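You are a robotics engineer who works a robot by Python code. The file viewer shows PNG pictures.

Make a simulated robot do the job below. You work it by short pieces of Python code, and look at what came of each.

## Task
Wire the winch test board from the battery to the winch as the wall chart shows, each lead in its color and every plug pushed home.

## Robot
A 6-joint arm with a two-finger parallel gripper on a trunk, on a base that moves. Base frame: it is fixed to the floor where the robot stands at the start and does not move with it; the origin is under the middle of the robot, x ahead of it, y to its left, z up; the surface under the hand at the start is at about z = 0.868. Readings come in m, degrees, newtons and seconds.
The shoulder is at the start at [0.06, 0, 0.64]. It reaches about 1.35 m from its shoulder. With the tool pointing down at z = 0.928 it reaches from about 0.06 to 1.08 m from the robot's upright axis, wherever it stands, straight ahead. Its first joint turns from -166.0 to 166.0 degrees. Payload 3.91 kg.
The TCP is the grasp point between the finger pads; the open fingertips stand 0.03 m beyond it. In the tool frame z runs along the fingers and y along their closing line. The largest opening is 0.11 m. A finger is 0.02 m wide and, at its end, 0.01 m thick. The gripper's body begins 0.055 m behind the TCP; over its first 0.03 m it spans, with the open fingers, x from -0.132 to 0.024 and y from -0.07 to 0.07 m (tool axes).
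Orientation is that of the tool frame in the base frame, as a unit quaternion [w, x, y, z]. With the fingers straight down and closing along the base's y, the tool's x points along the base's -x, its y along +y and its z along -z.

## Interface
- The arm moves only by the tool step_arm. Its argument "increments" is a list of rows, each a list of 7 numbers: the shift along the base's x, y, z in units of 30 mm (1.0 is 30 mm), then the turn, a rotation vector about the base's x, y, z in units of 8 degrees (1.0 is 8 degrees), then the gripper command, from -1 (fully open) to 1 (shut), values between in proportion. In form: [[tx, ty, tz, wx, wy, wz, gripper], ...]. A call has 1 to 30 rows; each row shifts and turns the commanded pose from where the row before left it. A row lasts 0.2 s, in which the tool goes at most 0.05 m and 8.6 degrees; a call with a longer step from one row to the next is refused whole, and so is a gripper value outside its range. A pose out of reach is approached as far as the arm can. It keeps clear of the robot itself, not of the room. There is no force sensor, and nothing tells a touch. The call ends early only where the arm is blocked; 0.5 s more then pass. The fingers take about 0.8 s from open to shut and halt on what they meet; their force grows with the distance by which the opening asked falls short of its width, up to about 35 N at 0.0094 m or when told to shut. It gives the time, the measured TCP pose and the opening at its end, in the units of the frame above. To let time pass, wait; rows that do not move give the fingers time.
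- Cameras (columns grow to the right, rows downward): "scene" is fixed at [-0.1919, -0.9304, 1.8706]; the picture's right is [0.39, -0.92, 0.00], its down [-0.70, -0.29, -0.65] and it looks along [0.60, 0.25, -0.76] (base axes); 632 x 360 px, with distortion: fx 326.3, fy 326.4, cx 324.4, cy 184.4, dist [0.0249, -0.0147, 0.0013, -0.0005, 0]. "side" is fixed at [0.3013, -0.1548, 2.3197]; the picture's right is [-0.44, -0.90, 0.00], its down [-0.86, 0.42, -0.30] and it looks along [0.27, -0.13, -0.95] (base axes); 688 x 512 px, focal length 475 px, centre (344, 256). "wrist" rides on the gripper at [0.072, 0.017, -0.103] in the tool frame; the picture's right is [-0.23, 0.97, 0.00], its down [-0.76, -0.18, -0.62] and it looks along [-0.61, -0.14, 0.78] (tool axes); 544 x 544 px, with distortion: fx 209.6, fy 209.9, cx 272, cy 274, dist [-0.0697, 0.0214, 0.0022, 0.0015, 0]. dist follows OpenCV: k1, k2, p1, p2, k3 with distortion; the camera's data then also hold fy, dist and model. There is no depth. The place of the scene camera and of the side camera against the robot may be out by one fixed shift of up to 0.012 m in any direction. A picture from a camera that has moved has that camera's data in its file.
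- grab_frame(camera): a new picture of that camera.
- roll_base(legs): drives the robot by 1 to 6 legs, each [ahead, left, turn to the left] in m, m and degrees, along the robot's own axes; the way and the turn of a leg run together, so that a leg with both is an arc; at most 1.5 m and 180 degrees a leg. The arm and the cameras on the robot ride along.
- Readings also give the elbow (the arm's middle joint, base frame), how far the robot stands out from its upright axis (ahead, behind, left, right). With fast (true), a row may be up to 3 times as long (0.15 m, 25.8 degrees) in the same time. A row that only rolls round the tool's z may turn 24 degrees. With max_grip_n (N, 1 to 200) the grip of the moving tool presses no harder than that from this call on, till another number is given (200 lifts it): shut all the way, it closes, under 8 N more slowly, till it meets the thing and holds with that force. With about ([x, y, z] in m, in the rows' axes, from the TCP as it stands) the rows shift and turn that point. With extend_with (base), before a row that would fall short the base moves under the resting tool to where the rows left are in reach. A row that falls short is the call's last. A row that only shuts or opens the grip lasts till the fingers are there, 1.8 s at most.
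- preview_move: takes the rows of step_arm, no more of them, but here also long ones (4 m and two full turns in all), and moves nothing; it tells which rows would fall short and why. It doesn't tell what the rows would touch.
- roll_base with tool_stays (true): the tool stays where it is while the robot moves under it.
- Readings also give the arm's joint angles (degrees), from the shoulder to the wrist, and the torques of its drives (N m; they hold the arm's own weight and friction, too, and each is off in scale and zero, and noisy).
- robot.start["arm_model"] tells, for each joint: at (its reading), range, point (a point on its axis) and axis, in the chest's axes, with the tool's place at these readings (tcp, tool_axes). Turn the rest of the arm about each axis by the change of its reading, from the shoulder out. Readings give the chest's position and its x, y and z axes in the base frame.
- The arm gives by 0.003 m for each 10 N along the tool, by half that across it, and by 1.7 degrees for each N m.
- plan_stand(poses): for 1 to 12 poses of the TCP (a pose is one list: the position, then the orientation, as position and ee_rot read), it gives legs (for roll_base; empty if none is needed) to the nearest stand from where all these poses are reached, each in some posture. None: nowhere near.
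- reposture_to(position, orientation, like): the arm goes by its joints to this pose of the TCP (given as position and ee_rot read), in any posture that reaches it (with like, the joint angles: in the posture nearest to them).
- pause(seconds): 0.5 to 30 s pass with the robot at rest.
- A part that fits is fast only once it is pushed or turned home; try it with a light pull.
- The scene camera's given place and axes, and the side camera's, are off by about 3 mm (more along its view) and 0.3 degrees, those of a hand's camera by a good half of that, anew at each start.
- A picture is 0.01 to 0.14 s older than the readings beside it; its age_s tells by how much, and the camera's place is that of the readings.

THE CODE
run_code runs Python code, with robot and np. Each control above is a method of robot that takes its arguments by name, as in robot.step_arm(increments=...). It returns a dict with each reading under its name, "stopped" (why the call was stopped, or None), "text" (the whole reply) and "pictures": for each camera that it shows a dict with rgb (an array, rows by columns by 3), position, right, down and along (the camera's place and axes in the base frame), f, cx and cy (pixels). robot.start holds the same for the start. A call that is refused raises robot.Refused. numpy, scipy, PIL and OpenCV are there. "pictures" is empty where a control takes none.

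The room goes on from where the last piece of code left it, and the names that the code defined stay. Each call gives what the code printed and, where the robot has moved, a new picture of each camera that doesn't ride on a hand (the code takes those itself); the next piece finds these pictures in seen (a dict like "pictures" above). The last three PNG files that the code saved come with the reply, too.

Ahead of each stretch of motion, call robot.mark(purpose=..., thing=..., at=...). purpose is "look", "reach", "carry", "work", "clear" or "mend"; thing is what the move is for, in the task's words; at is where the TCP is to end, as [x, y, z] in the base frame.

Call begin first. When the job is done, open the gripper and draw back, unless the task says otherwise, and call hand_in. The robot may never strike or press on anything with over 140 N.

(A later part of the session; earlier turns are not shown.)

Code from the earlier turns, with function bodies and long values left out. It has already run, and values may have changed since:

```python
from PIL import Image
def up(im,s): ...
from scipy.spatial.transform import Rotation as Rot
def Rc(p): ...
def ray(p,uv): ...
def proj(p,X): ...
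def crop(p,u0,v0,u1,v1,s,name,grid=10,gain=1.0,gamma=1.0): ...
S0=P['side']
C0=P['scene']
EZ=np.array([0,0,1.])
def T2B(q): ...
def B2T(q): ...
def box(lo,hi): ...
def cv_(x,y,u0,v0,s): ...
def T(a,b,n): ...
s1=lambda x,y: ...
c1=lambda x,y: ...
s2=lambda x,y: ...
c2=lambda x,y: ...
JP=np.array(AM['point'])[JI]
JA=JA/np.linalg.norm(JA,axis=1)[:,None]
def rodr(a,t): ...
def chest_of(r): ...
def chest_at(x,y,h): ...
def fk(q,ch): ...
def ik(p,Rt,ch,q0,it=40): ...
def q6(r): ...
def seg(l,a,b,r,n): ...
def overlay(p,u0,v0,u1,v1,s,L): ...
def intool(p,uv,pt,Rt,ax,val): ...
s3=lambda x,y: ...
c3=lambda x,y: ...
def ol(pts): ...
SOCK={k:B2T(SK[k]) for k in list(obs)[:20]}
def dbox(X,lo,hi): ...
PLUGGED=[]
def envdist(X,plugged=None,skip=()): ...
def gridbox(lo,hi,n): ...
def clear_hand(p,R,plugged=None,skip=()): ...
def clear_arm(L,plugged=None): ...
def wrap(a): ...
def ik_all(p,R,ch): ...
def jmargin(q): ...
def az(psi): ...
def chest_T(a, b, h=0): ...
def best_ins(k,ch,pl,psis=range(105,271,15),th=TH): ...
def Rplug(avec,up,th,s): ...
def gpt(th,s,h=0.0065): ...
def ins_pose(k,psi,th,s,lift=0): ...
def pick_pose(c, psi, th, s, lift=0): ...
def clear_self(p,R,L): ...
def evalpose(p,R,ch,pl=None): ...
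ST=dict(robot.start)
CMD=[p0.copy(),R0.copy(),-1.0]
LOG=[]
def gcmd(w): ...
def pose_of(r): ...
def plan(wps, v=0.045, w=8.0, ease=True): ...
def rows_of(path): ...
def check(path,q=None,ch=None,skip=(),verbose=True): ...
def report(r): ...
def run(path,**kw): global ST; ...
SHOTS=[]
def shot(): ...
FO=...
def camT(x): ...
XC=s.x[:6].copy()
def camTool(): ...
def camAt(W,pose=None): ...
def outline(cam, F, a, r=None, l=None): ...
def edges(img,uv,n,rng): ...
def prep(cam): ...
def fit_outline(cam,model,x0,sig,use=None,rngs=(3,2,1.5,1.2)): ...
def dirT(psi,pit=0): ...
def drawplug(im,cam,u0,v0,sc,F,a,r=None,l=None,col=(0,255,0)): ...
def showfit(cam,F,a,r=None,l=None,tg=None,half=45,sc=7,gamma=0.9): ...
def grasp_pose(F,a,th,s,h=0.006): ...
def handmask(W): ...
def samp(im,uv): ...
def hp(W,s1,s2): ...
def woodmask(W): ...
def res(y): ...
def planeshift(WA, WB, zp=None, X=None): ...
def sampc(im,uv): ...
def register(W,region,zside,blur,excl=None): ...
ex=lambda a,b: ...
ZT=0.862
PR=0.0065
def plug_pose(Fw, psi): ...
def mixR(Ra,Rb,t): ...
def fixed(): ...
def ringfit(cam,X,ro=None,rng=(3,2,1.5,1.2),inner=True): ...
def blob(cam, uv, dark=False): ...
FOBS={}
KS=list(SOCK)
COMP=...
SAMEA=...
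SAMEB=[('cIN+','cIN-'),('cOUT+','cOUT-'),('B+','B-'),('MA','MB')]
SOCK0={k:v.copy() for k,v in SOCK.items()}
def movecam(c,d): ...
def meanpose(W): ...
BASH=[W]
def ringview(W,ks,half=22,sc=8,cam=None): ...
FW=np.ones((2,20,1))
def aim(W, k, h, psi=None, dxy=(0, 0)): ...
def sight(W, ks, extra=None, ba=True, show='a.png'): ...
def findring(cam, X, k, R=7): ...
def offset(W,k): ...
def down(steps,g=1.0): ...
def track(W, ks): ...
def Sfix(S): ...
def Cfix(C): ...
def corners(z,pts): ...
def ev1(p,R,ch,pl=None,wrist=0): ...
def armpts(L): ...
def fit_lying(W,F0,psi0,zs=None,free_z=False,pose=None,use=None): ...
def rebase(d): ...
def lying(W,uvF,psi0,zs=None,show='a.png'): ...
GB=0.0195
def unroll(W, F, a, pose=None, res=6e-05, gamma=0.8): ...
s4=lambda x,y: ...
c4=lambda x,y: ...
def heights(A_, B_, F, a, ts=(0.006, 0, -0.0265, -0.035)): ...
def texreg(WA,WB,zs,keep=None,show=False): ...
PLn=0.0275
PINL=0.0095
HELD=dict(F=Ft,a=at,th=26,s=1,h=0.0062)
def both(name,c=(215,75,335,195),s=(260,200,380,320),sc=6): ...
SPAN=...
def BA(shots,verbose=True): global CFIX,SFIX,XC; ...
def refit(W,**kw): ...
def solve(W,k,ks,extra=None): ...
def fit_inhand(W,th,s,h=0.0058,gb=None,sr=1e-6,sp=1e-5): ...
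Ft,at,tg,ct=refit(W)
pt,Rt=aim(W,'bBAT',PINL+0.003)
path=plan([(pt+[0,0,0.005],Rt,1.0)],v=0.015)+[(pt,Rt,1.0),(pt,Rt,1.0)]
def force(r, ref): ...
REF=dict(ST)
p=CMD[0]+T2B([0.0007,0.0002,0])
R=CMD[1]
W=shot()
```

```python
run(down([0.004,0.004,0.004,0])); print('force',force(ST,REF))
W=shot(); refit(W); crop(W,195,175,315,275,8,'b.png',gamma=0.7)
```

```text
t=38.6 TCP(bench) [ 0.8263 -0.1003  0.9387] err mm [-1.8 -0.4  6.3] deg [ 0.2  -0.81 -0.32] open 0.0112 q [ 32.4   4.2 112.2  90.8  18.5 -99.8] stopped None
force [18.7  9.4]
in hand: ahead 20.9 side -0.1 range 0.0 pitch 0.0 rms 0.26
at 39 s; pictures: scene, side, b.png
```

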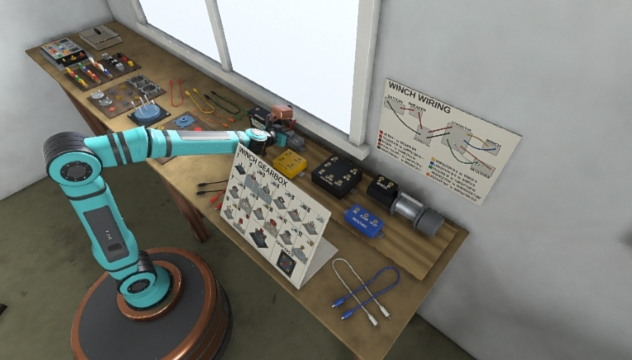

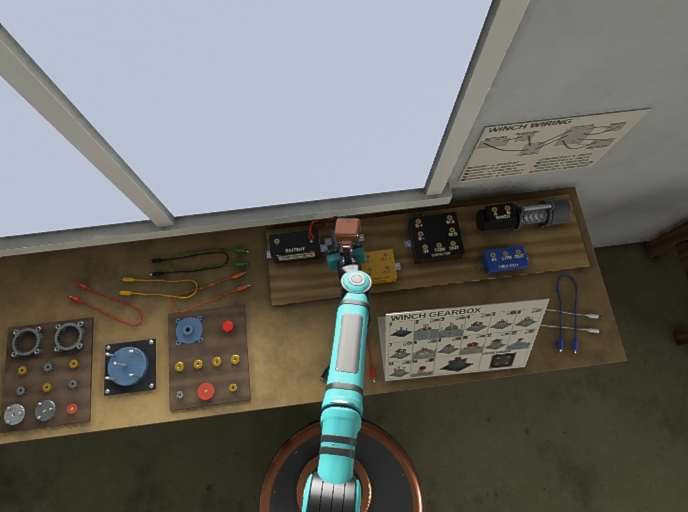

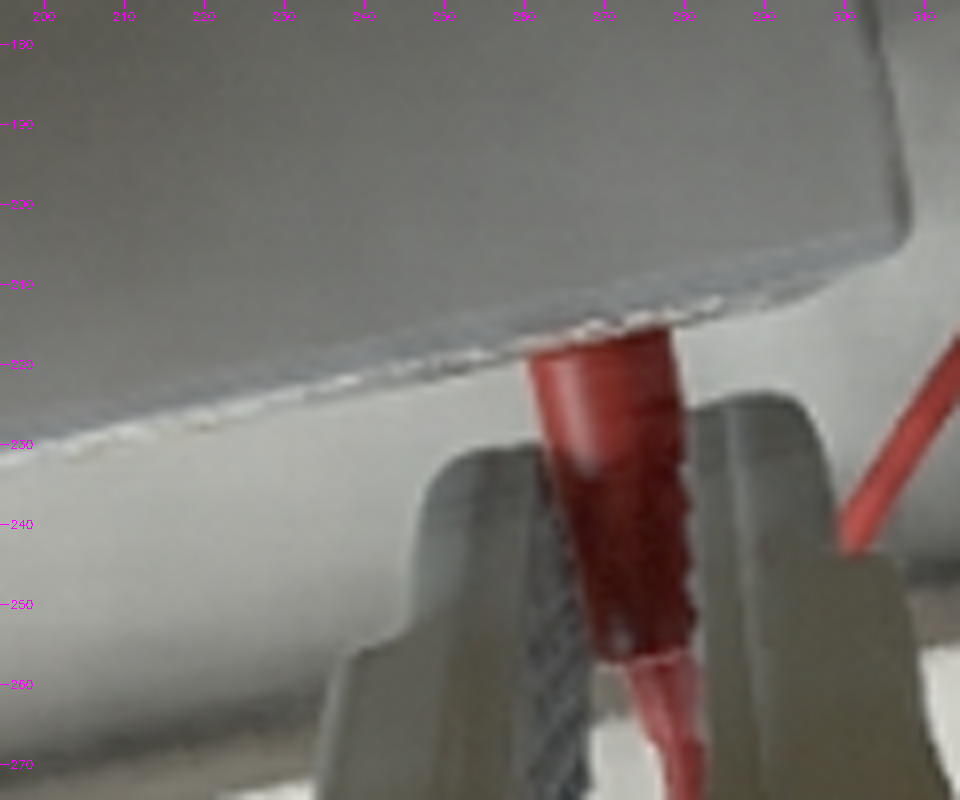

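```python
def pull(k,name,extra=0.003):
    e=pose_of(ST)[0][2]-CMD[0][2]-(pose_of(REF)[0][2]-REFC[2]); z0=pose_of(ST)[0][2]
    robot.mark(purpose='work',thing='light pull on '+name,at=[float(v) for v in CMD[0]+[0,0,e+extra]])
    run(down([-(e+extra)/2,-(e+extra)/2])); f=force(ST,REF); dz=pose_of(ST)[0][2]-z0
    print('pull force',f,'hand rose %.1f mm'%(dz*1e3)); return f,dz
REFC=LOG[-3][0]
f,dz=pull('bBAT','red plug in breaker BAT')
W=shot(); refit(W); Image.fromarray(np.hstack([crop(w,235,195,305,275,8,None,gamma=0.7) for w in SHOTS[-2:]])).save('b.png')
```

```text
t=39.5 TCP(bench) [ 0.8268 -0.1003  0.9389] err mm [-1.3 -0.4 -2.9] deg [ 0.19  0.39 -0.3 ] open 0.0113 q [ 32.4   4.1 111.8  85.7  18.5 -94.7] stopped None
pull force [-6.7 -2.2] hand rose 0.2 mm
in hand: ahead 21.3 side 0.1 range 0.0 pitch -0.0 rms 0.26
at 40 s; pictures: scene, side, b.png
```

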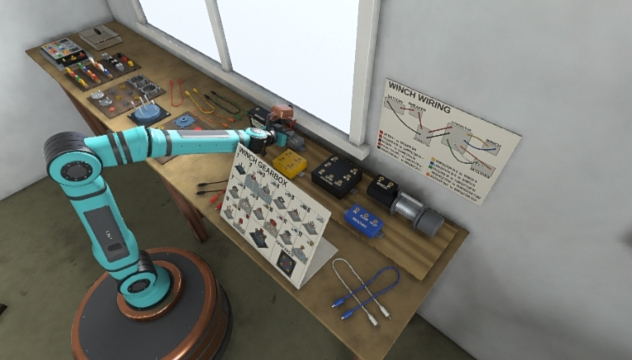

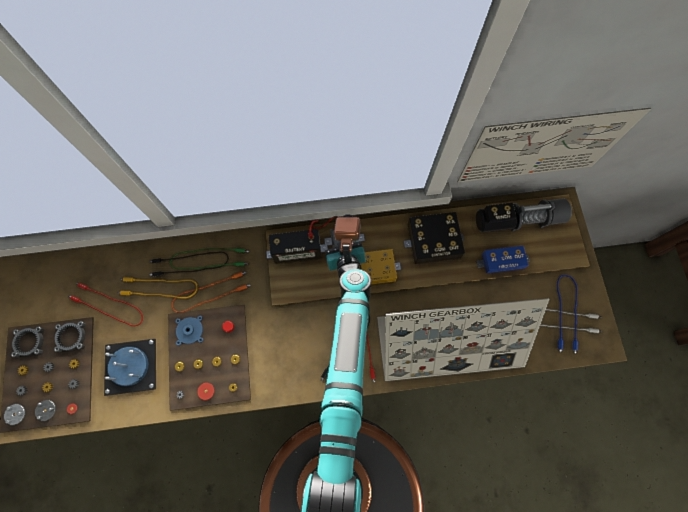

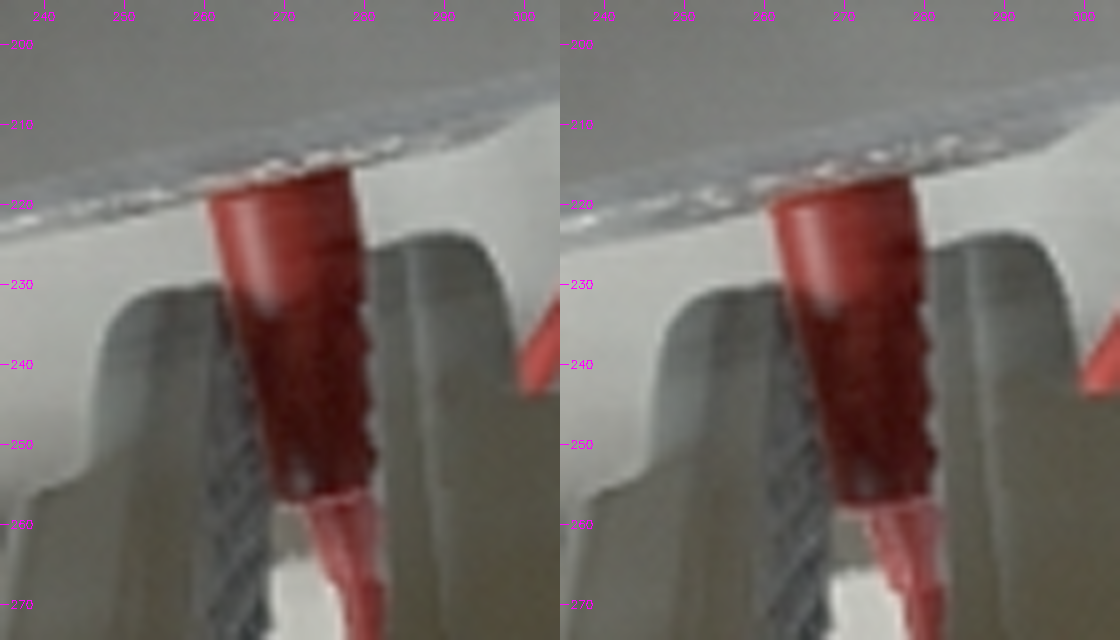

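```python
def release(k,name,w=0.03):
    PLUGGED.append(k); p=CMD[0]+[0,0,-0.0028]; R=CMD[1]
    robot.mark(purpose='clear',thing=name,at=[float(v) for v in p-R[:,2]*0.05])
    run([(p,R,gcmd(0.012)),(p,R,gcmd(w))])
release('bBAT','red plug in breaker BAT')
p,R=CMD[0],CMD[1]; g=gcmd(0.034)
FB=T2B([0.4045,-0.1045,ZT+PR]); pg,Rg=grasp_pose(FB,dirT(184),29,1)
path=plan([(p-R[:,2]*0.04+[0,0,0.005],R,gcmd(0.03)),(T2B([0.70,-0.06,1.02]),mixR(R,Rg,0.25),g),(T2B([0.52,-0.07,1.01]),mixR(R,Rg,0.8),g),(pg+[0,0,0.05],Rg,g)],v=0.042,w=8); c=check(path)
print(ev1(pg,Rg,chest_of(ST)))
```

```text
t=40.1 TCP(bench) [ 0.8281 -0.0997  0.9384] err mm [ 0.   0.1 -0.6] deg [0.13 0.44 0.22] open 0.0304 q [ 32.4   4.2 111.7  85.5  18.8 -94.8] stopped None
n=15 hand 16 body/card@14 arm 19 wrist/card@2 self 4 jm 14 dq 26 min|j6| 19 q [ 32.  -9. 116.  -9. 101. -17.]
hand=14 body/card | q=[ 32  -8 120  -8  96 -16] arm=32 wrist/card self=10
at 40 s; pictures: scene, side
```

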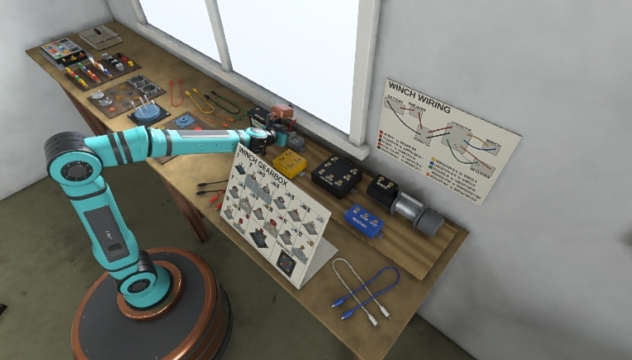

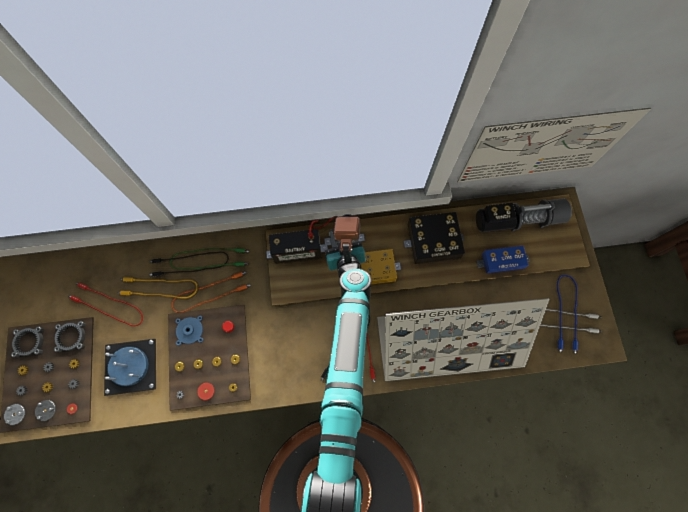

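```python
Rp=Rplug(dirT(184),EZ,25,1); pp=pg+Rg@gpt(29,1)-Rp@gpt(29,1)+[0,0,0.045]
Rm=Rplug([0,0,-1],az(175),45,1)
path=plan([(p-R[:,2]*0.035+T2B([0,0.004,0.006]),rodr(EZ,np.radians(-3))@R,gcmd(0.03)),(T2B([0.71,-0.065,1.0]),Rm,g),(T2B([0.52,-0.07,1.0]),mixR(Rm,Rp,0.75),g),(pp,Rp,g)],v=0.042,w=8); c=check(path)
if c and min(c['hand'],c['arm'])>0.013:
    robot.mark(purpose='reach',thing='second red lead, plug for breaker AUX',at=[float(v) for v in pg])
    run(path); W=shot(); Image.fromarray(up(W['rgb'],2)).save('a.png'); both('b.png')
```

```text
n=14 hand 15 body/card@13 arm 25 wrist/card@13 self 8 jm 17 dq 37 min|j6| 15 q [ 33. -11. 117.  -8.  98. -17.]
t=43.7 TCP(bench) [ 0.4302 -0.1023  0.9413] err mm [-1.5  0.3  2.1] deg [-0.    0.05 -0.03] open 0.0341 q [ 32.8 -10.9 116.4  -7.5  98.3 -17.4] stopped None
at 44 s; pictures: scene, side, a.png, b.png
```

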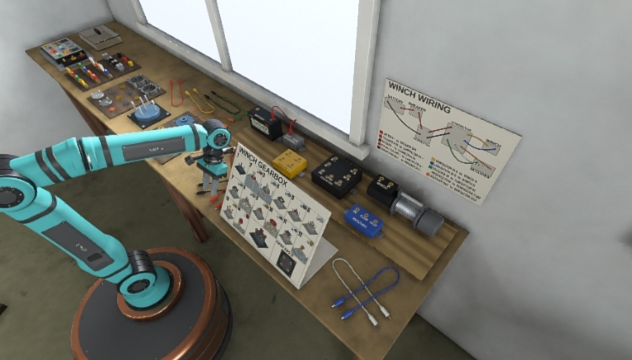

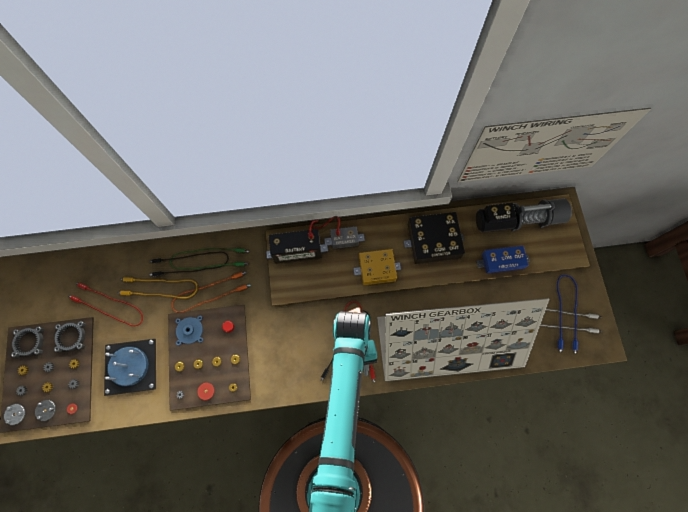

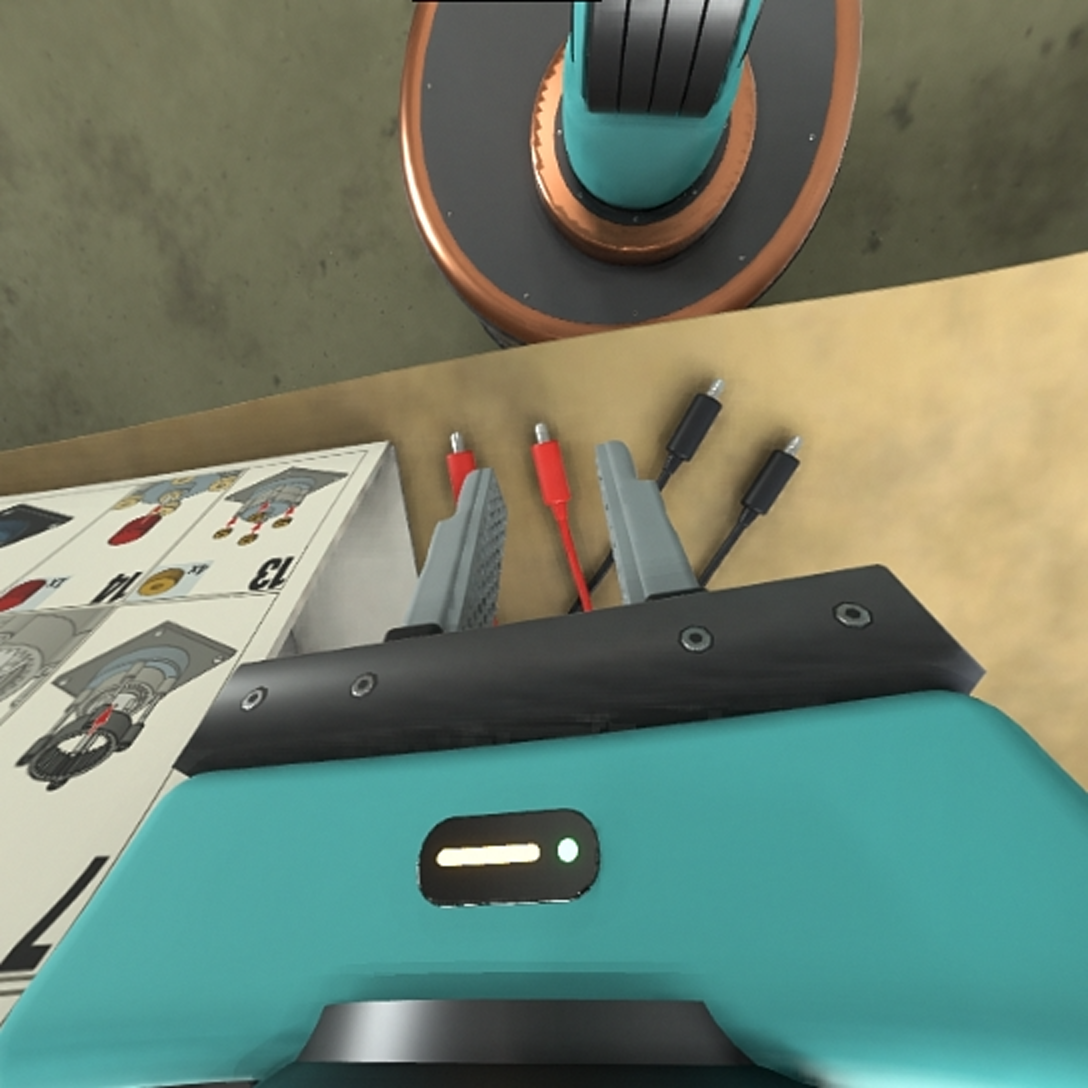

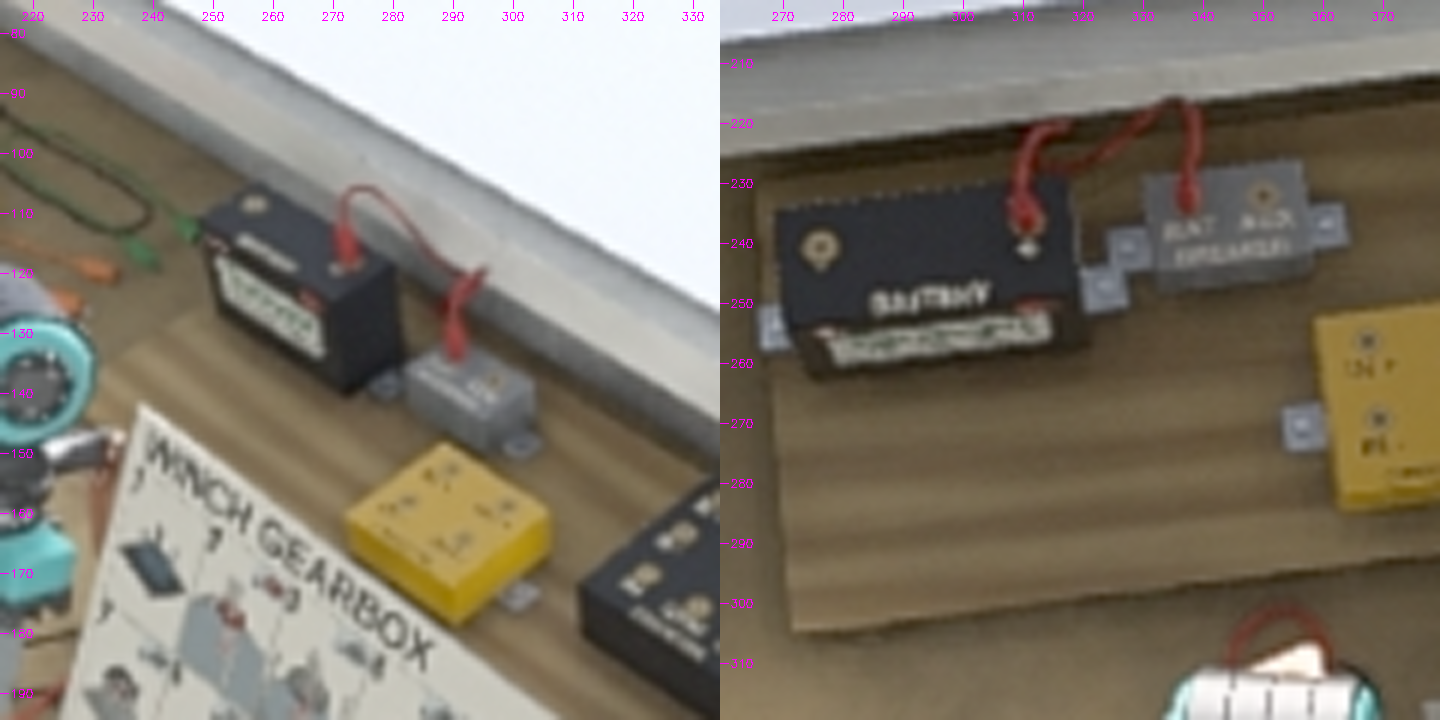

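```python
WA=W
F,a,d=lying(W,(272.3,221.5),184,show=None)
GB=0.0205
pg,Rg=grasp_pose(F,a,29,1,h=0.006); pg=pg-0.5*d*[1,1,0]
g=gcmd(0.03)
path=plan([(pg+[0,0,0.006],Rg,g)],v=0.02)+[(pg,Rg,g),(pg,Rg,g)]; c=check(path)
if c and min(c['hand'],c['arm'])>0.01:
    run(path); print(ST['joint torques']); W=shot(); F2,a2,d2=lying(W,F,184)
Image.fromarray(np.hstack([crop(SHOTS[17],0,150,200,380,4,None,grid=20,gamma=0.7),crop(S0,325,295,385,364,13.34,None,gamma=0.7)[:920]])).save('b.png')
```

```text
face [ 0.405  -0.1071  0.8685] psi 185.6 rms 0.31 | by size dz 0.3 | pose-cmd [-0.4  0.7  2. ]
n=4 hand 12 body/card@1 arm 29 wrist/card@0 self 9 jm 18 dq 2 min|j6| 96 q [ 32.  -8. 120.  -9.  96. -17.]
t=44.9 TCP(bench) [ 0.4349 -0.1029  0.8945] err mm [-0.2  1.6  0.9] deg [-0.17 -0.01 -0.24] open 0.0304 q [ 32.2  -8.1 119.6  -9.1  95.9 -17.4] stopped None
[0.87, -19.43, -0.62, -12.89, -0.16, 0.24, -0.16]
face [ 0.4051 -0.1062  0.8685] psi 186.6 rms 0.25 | by size dz -0.3 | pose-cmd [-0.2  1.   1. ]
at 45 s; pictures: scene, side, a.png, b.png
```

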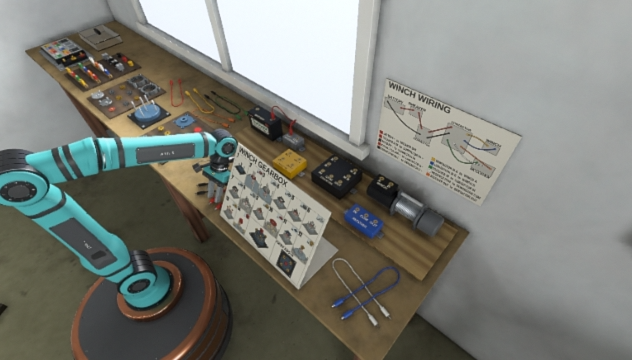

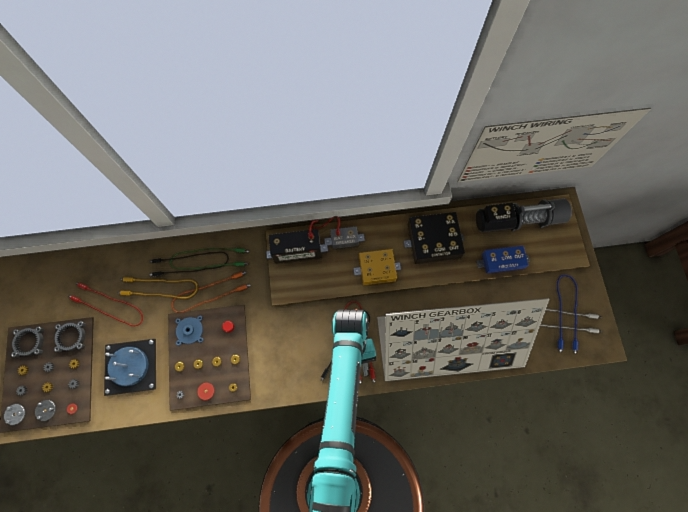

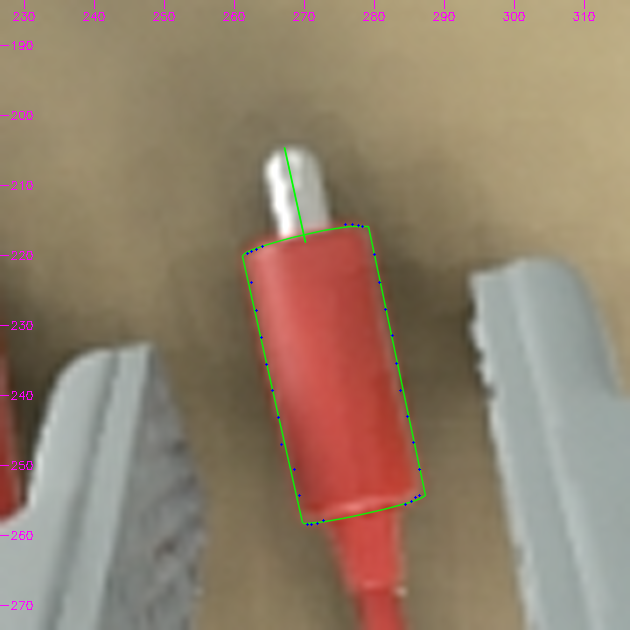

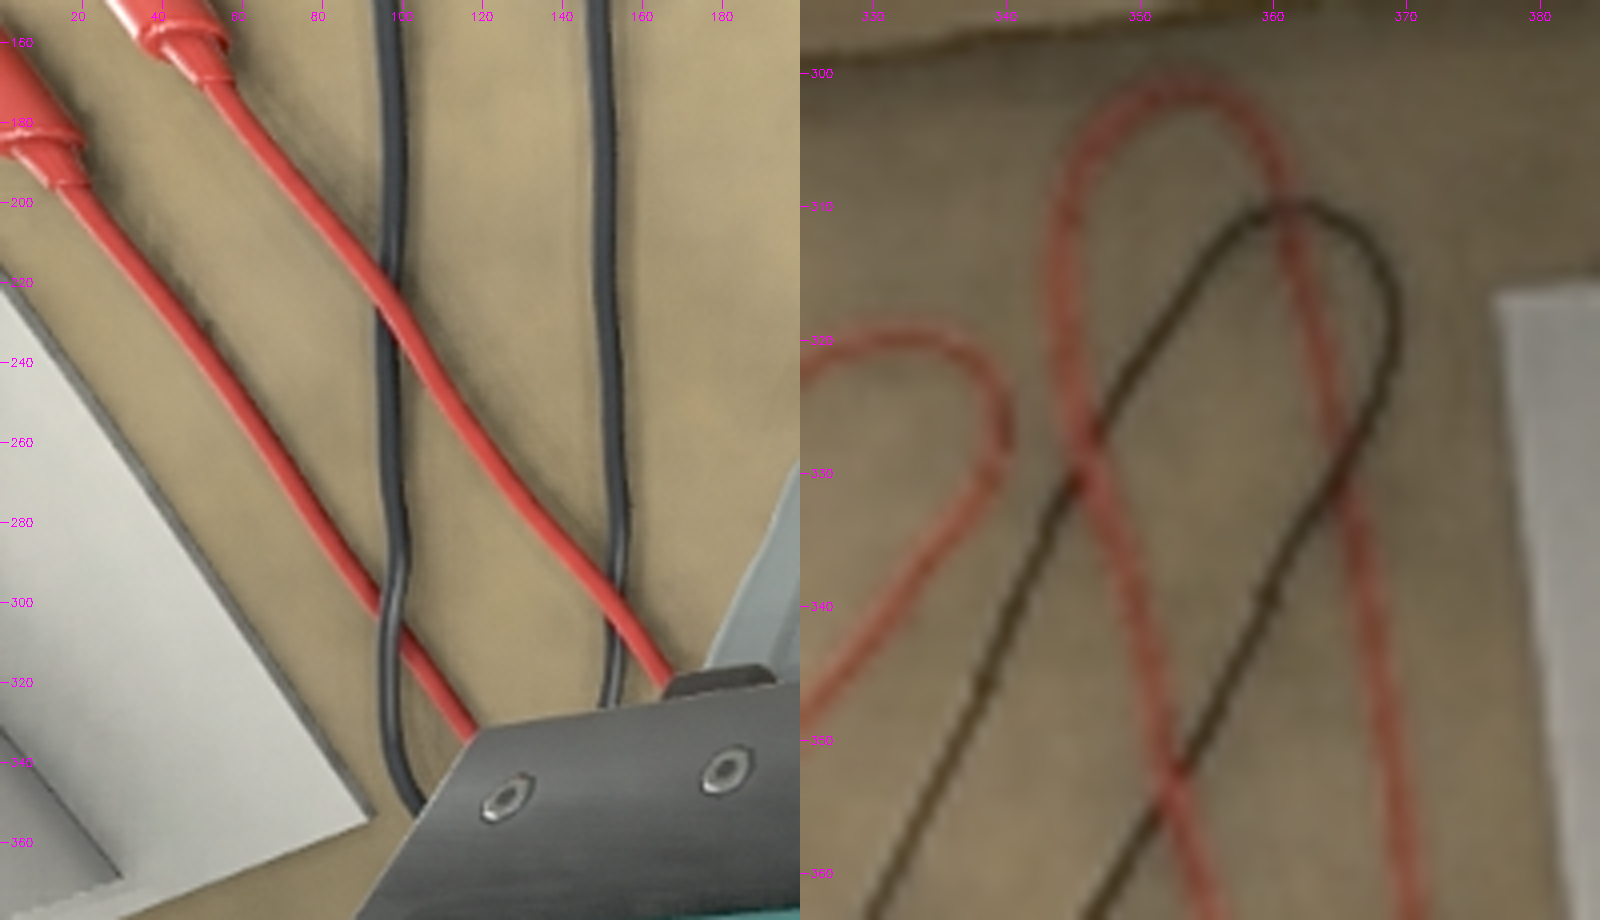

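```python
def close(th,s,zs=None,dz=0.0,show='c.png'):
    global HELD,W
    run([(CMD[0]+[0,0,dz],CMD[1],1.0)]) if not dz else run([(CMD[0]+[0,0,dz],CMD[1],CMD[2]),(CMD[0]+[0,0,dz],CMD[1],1.0)])
    W=shot(); p,R=meanpose(W); zs=ZT if zs is None else zs
    corner=(p+R@[-s*0.01,0,0.03])[2]; h=float(np.clip(zs+PR-corner,0.003,0.0065)); print('corner above surface %.1f mm'%((corner-zs)*1e3))
    HELD=dict(th=th,s=s,h=h); t=np.radians(th); a0=np.array([s*np.cos(t),0,np.sin(t)]); HELD.update(a=a0,F=gpt(th,s,h)+GB*a0)
    Ft,at,tg,ct=refit(W); HELD.update(F=Ft,a=at)
    if show: Image.fromarray(showfit(ct,Ft,at,tg=tg,sc=5,gamma=0.7)).save(show)
close(29,1,dz=-0.0006)
for psi in(165,170,175,180): print(psi,ev1(*plug_pose(T2B(SOCK['bAUX']),psi),chest_of(ST)))
def tilted(Fw,psi,rear_az,tilt):
    # pin-down pose, with the plug's tail leaned toward rear_az
    p,R=plug_pose(Fw,psi); Rn=rodr(np.cross(EZ,az(rear_az)),np.radians(tilt))@R; return Fw-Rn@HELD['F'],Rn
pa,Ra=CMD[0],CMD[1]
pT,RT_=tilted(T2B([0.56,0.0,1.33]),178,105,35)
_,Rm=tilted(pT,178,50,50)
path=plan([(pa+T2B([0.01,0.012,0.045]),mixR(Ra,Rm,0.12),1.0),(T2B([0.55,-0.05,1.04]),mixR(Ra,Rm,0.55),1.0),(T2B([0.62,-0.04,1.2]),Rm,1.0),(pT,RT_,1.0)],v=0.035,w=7); c=check(path)
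```

```text
t=45.5 TCP(bench) [ 0.4349 -0.1038  0.8937] err mm [-0.2  0.7  0.7] deg [ 0.24  0.33 -0.25] open 0.0115 q [ 32.3  -7.9 119.6  -8.9  96.2 -17.7] stopped None
corner above surface 0.6 mm
in hand: ahead 20.6 side 0.3 range 0.0 pitch -0.0 rms 0.12
165 hand=22 fing/plug bBAT | q=[ 28   4 110 -48   6  50] arm=65 fore/card self=54
170 hand=25 fing/plug bBAT | q=[ 30   4 110  16   4 -16] arm=50 fore/card self=54
175 hand=29 fing/plug bBAT | q=[ 32   5 110  58   8 -62] arm=36 fore/card self=54
180 hand=18 cam/connector | q=[ 33   5 110  69  14 -76] arm=21 fore/card self=54
n=18 hand 18 body/card@0 arm 40 wrist/card@0 self 10 jm 20 dq 5 min|j6| 41 q [  8. -26.  99. -40.  41.   4.]
at 46 s; pictures: scene, side, c.png
```

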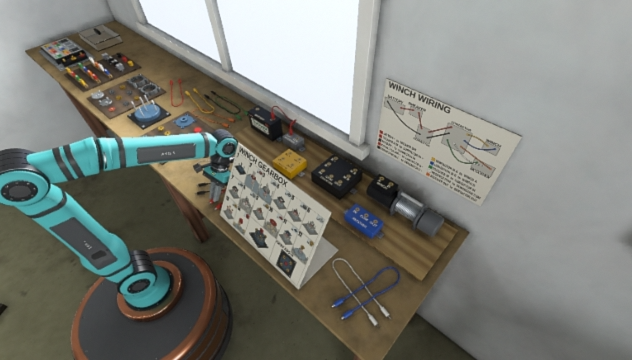

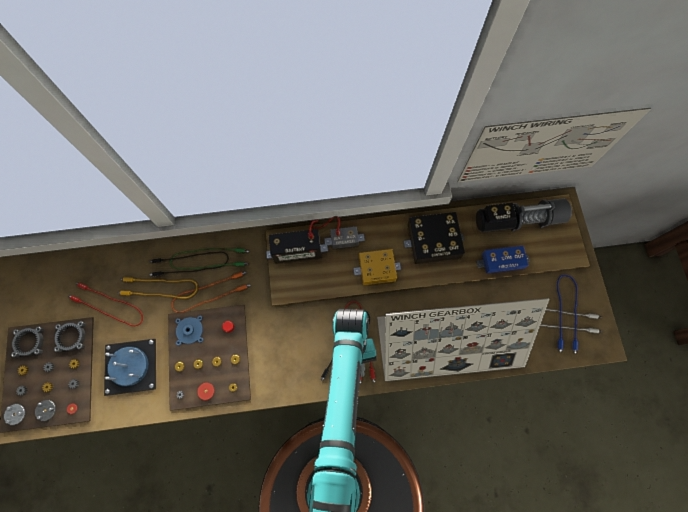

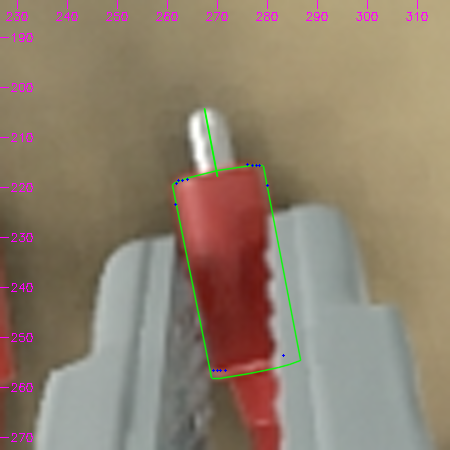

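```python
robot.mark(purpose='carry',thing='second red lead, plug to breaker AUX',at=[float(v) for v in plug_pose(T2B(SOCK['bAUX']),178)[0]])
run(path)
S2,C2=both('b.png',c=(150,10,330,200),s=(230,210,410,400),sc=5); W=shot(); Image.fromarray(up(W['rgb'],1.5)).save('a.png')
```

```text
t=50.3 TCP(bench) [0.5305 0.0171 1.3523] err mm [-0.2  1.1  1.7] deg [0.09 0.03 0.02] open 0.0115 q [  8.8 -26.3  98.5 -39.1  40.7   3.9] stopped None
at 52 s; pictures: scene, side, b.png, a.png
```

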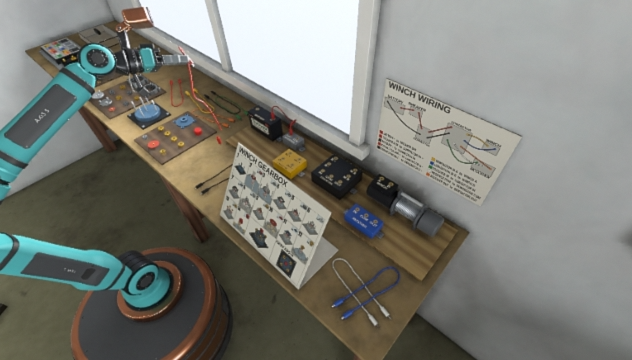

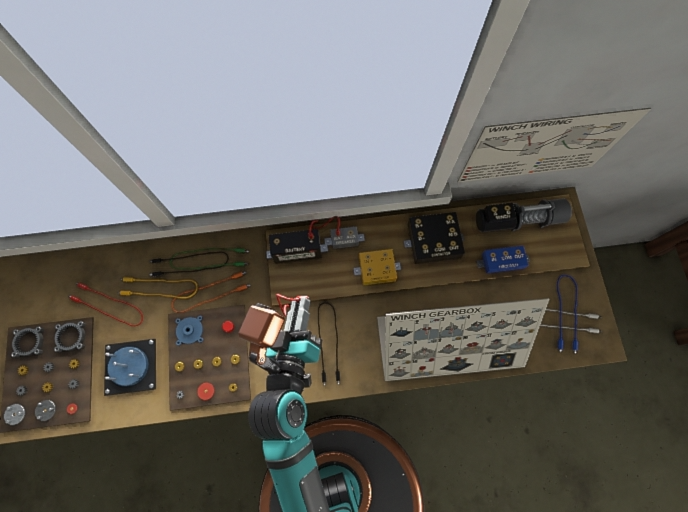

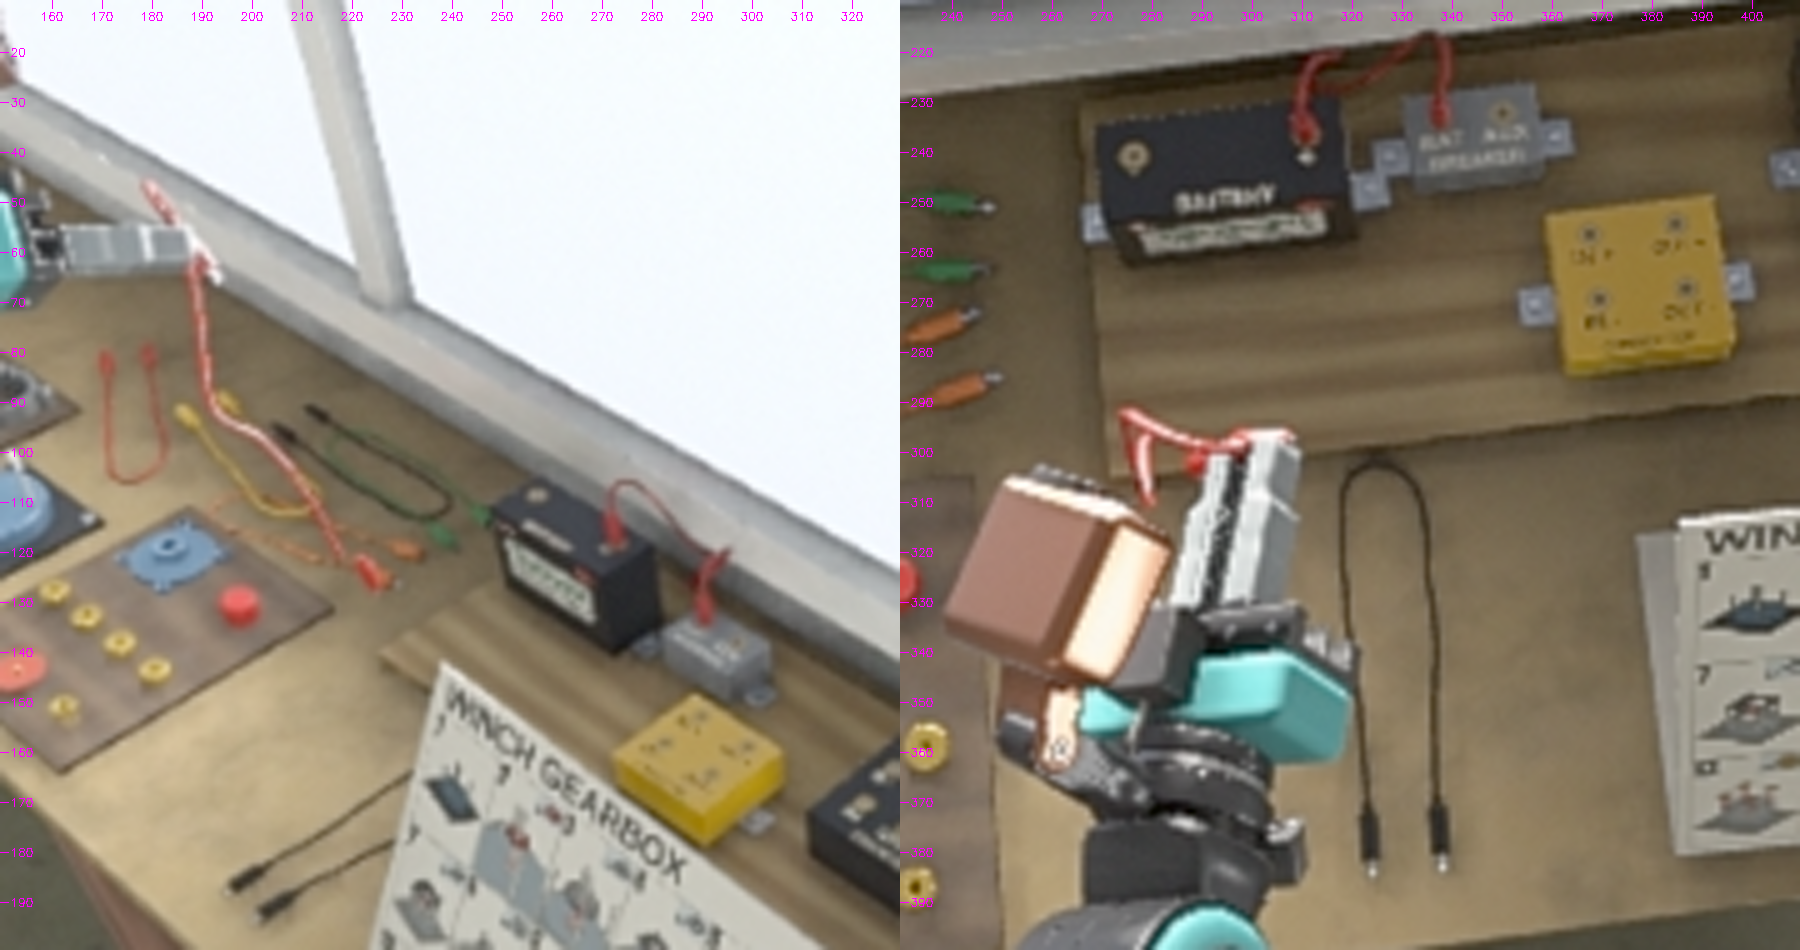

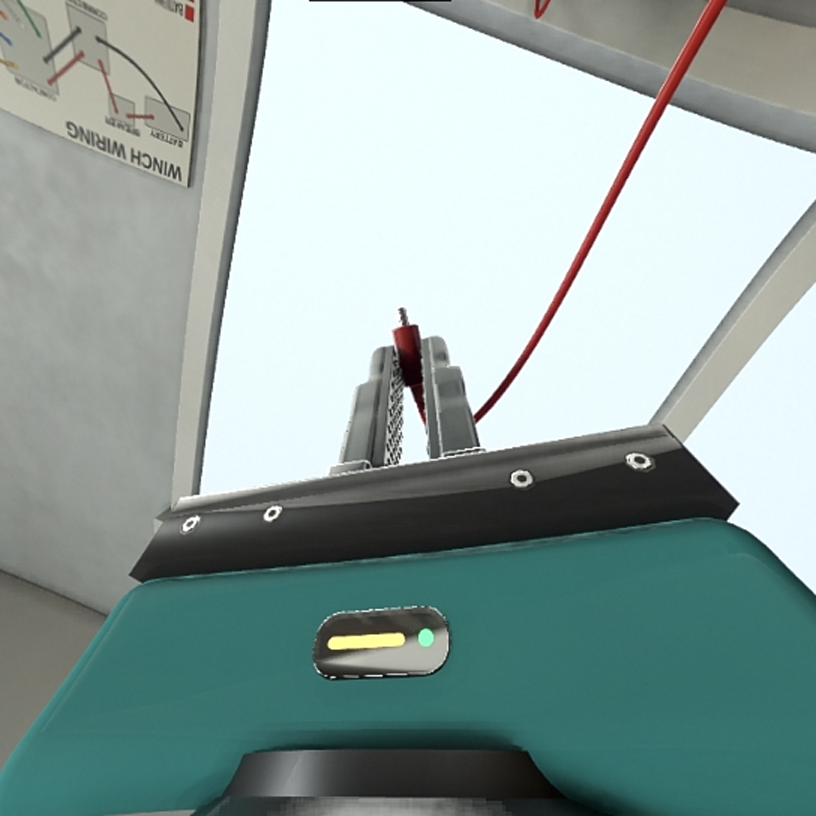

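```python
S2,C2=both('b.png',c=(170,80,260,170),s=(255,270,345,360),sc=9)
```

```text
at 54 s; pictures: b.png
```

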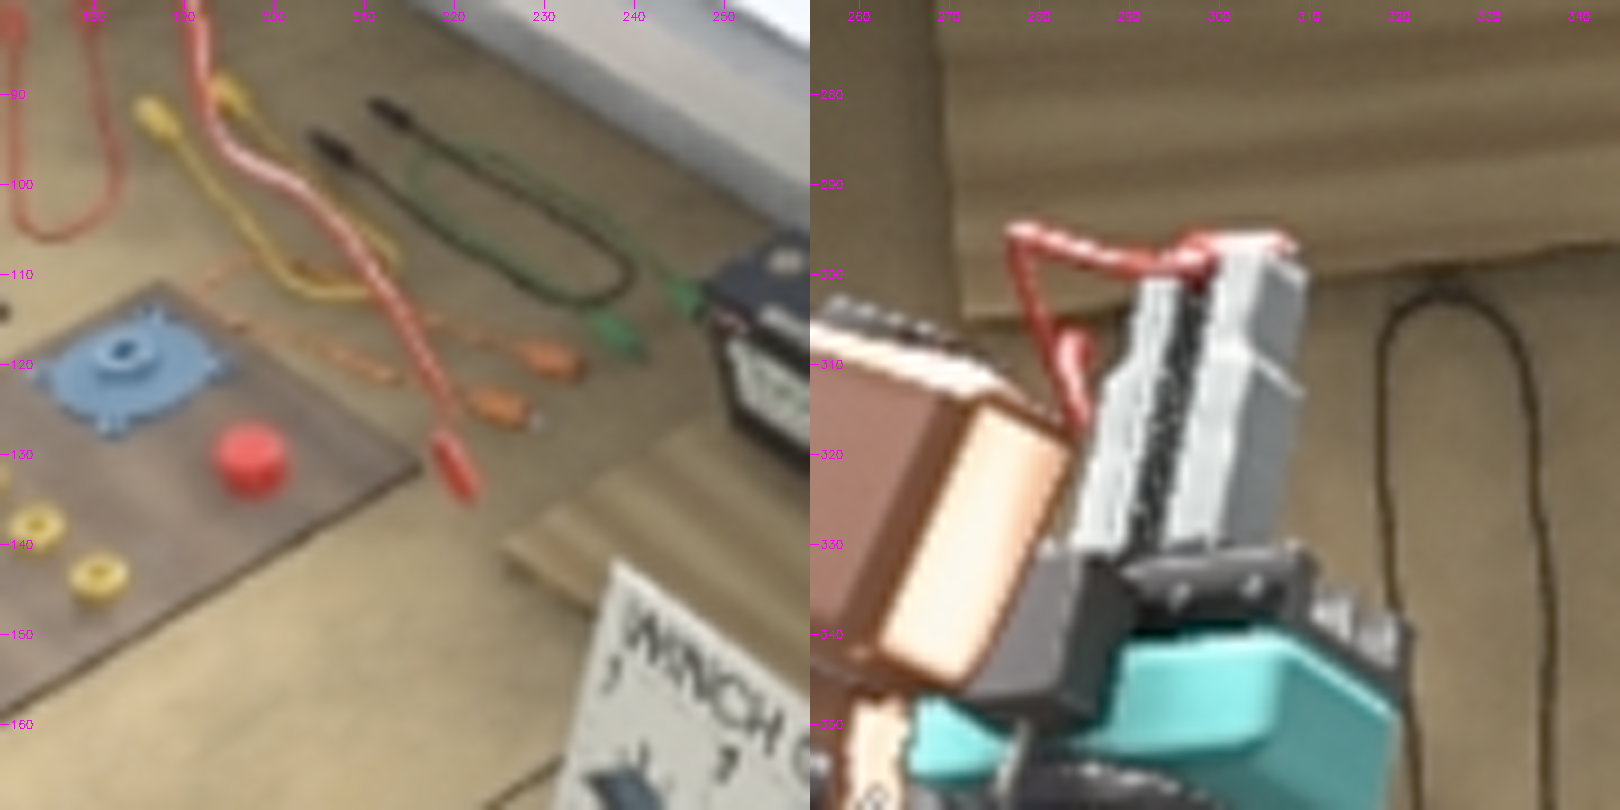

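```python
r_=ray(CFIX,np.array([222.5,136])); o=B2T(CFIX['position']); rr=B2T(r_); print([o+rr*(b-o[1])/rr[1] for b in(0.05,0.08)])
k='bAUX'; sk=SOCK[k]
w1=tilted(T2B([0.53,0.035,1.255]),178,105,35)
w2=tilted(T2B([0.66,-0.035,1.12]),178,110,30)
w3=tilted(T2B([0.79,-0.105,1.0]),178,115,14)
w4=plug_pose(T2B(sk+[0,0,0.035]),178)
path=plan([(*w,1.0) for w in(w1,w2,w3,w4)],v=0.028,w=6); c=check(path)
if c and min(c['hand'],c['arm'])>0.015:
    run(path); W=shot(); Image.fromarray(up(W['rgb'],2)).save('a.png'); S2,C2=both('b.png',c=(190,80,330,200),s=(250,205,390,345),sc=6); solve(W,k,['bAUX'])
```

```text
[array([0.6127, 0.05  , 0.9713]), array([0.6275, 0.08  , 0.9441])]
n=22 hand 44 fing/plug bBAT@21 arm 25 fore/card@21 self 55 jm 30 dq 30 min|j6| 4 q [ 33.   4. 108.  52.  13. -57.]
t=62.4 TCP(bench) [ 0.8278 -0.1356  0.9744] err mm [ 0.2  0.8 -0.7] deg [0.02 0.31 0.25] open 0.0117 q [ 33.    3.2 107.8  51.6  13.7 -56.8] stopped None
bAUX [1.3 0.9] r 6.9 e 0.11 f 0.92; 
rms 0.67 mount [ 0.4 -1.7  0.9] [ 0.08 -0.04 -0.16] scale 0.0016
shot 30 d [-0.3 -0.5 -0.6] [-0.01  0.01 -0.  ] {'bAUX': (-0.0, -0.0)}
in hand: ahead 20.5 side 0.1 range 0.0 pitch 0.0 rms 0.32
pin tip - socket (mm) [-0.4 -0.4 24.3] toward hand 0.4 sideways 0.4 axis [-0.2 -0. ]
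sigma [1.4 0.2 0.5] pose-cmd [-0.3  0.  -1. ]
at 62 s; pictures: scene, side, a.png, b.png, c.png
```

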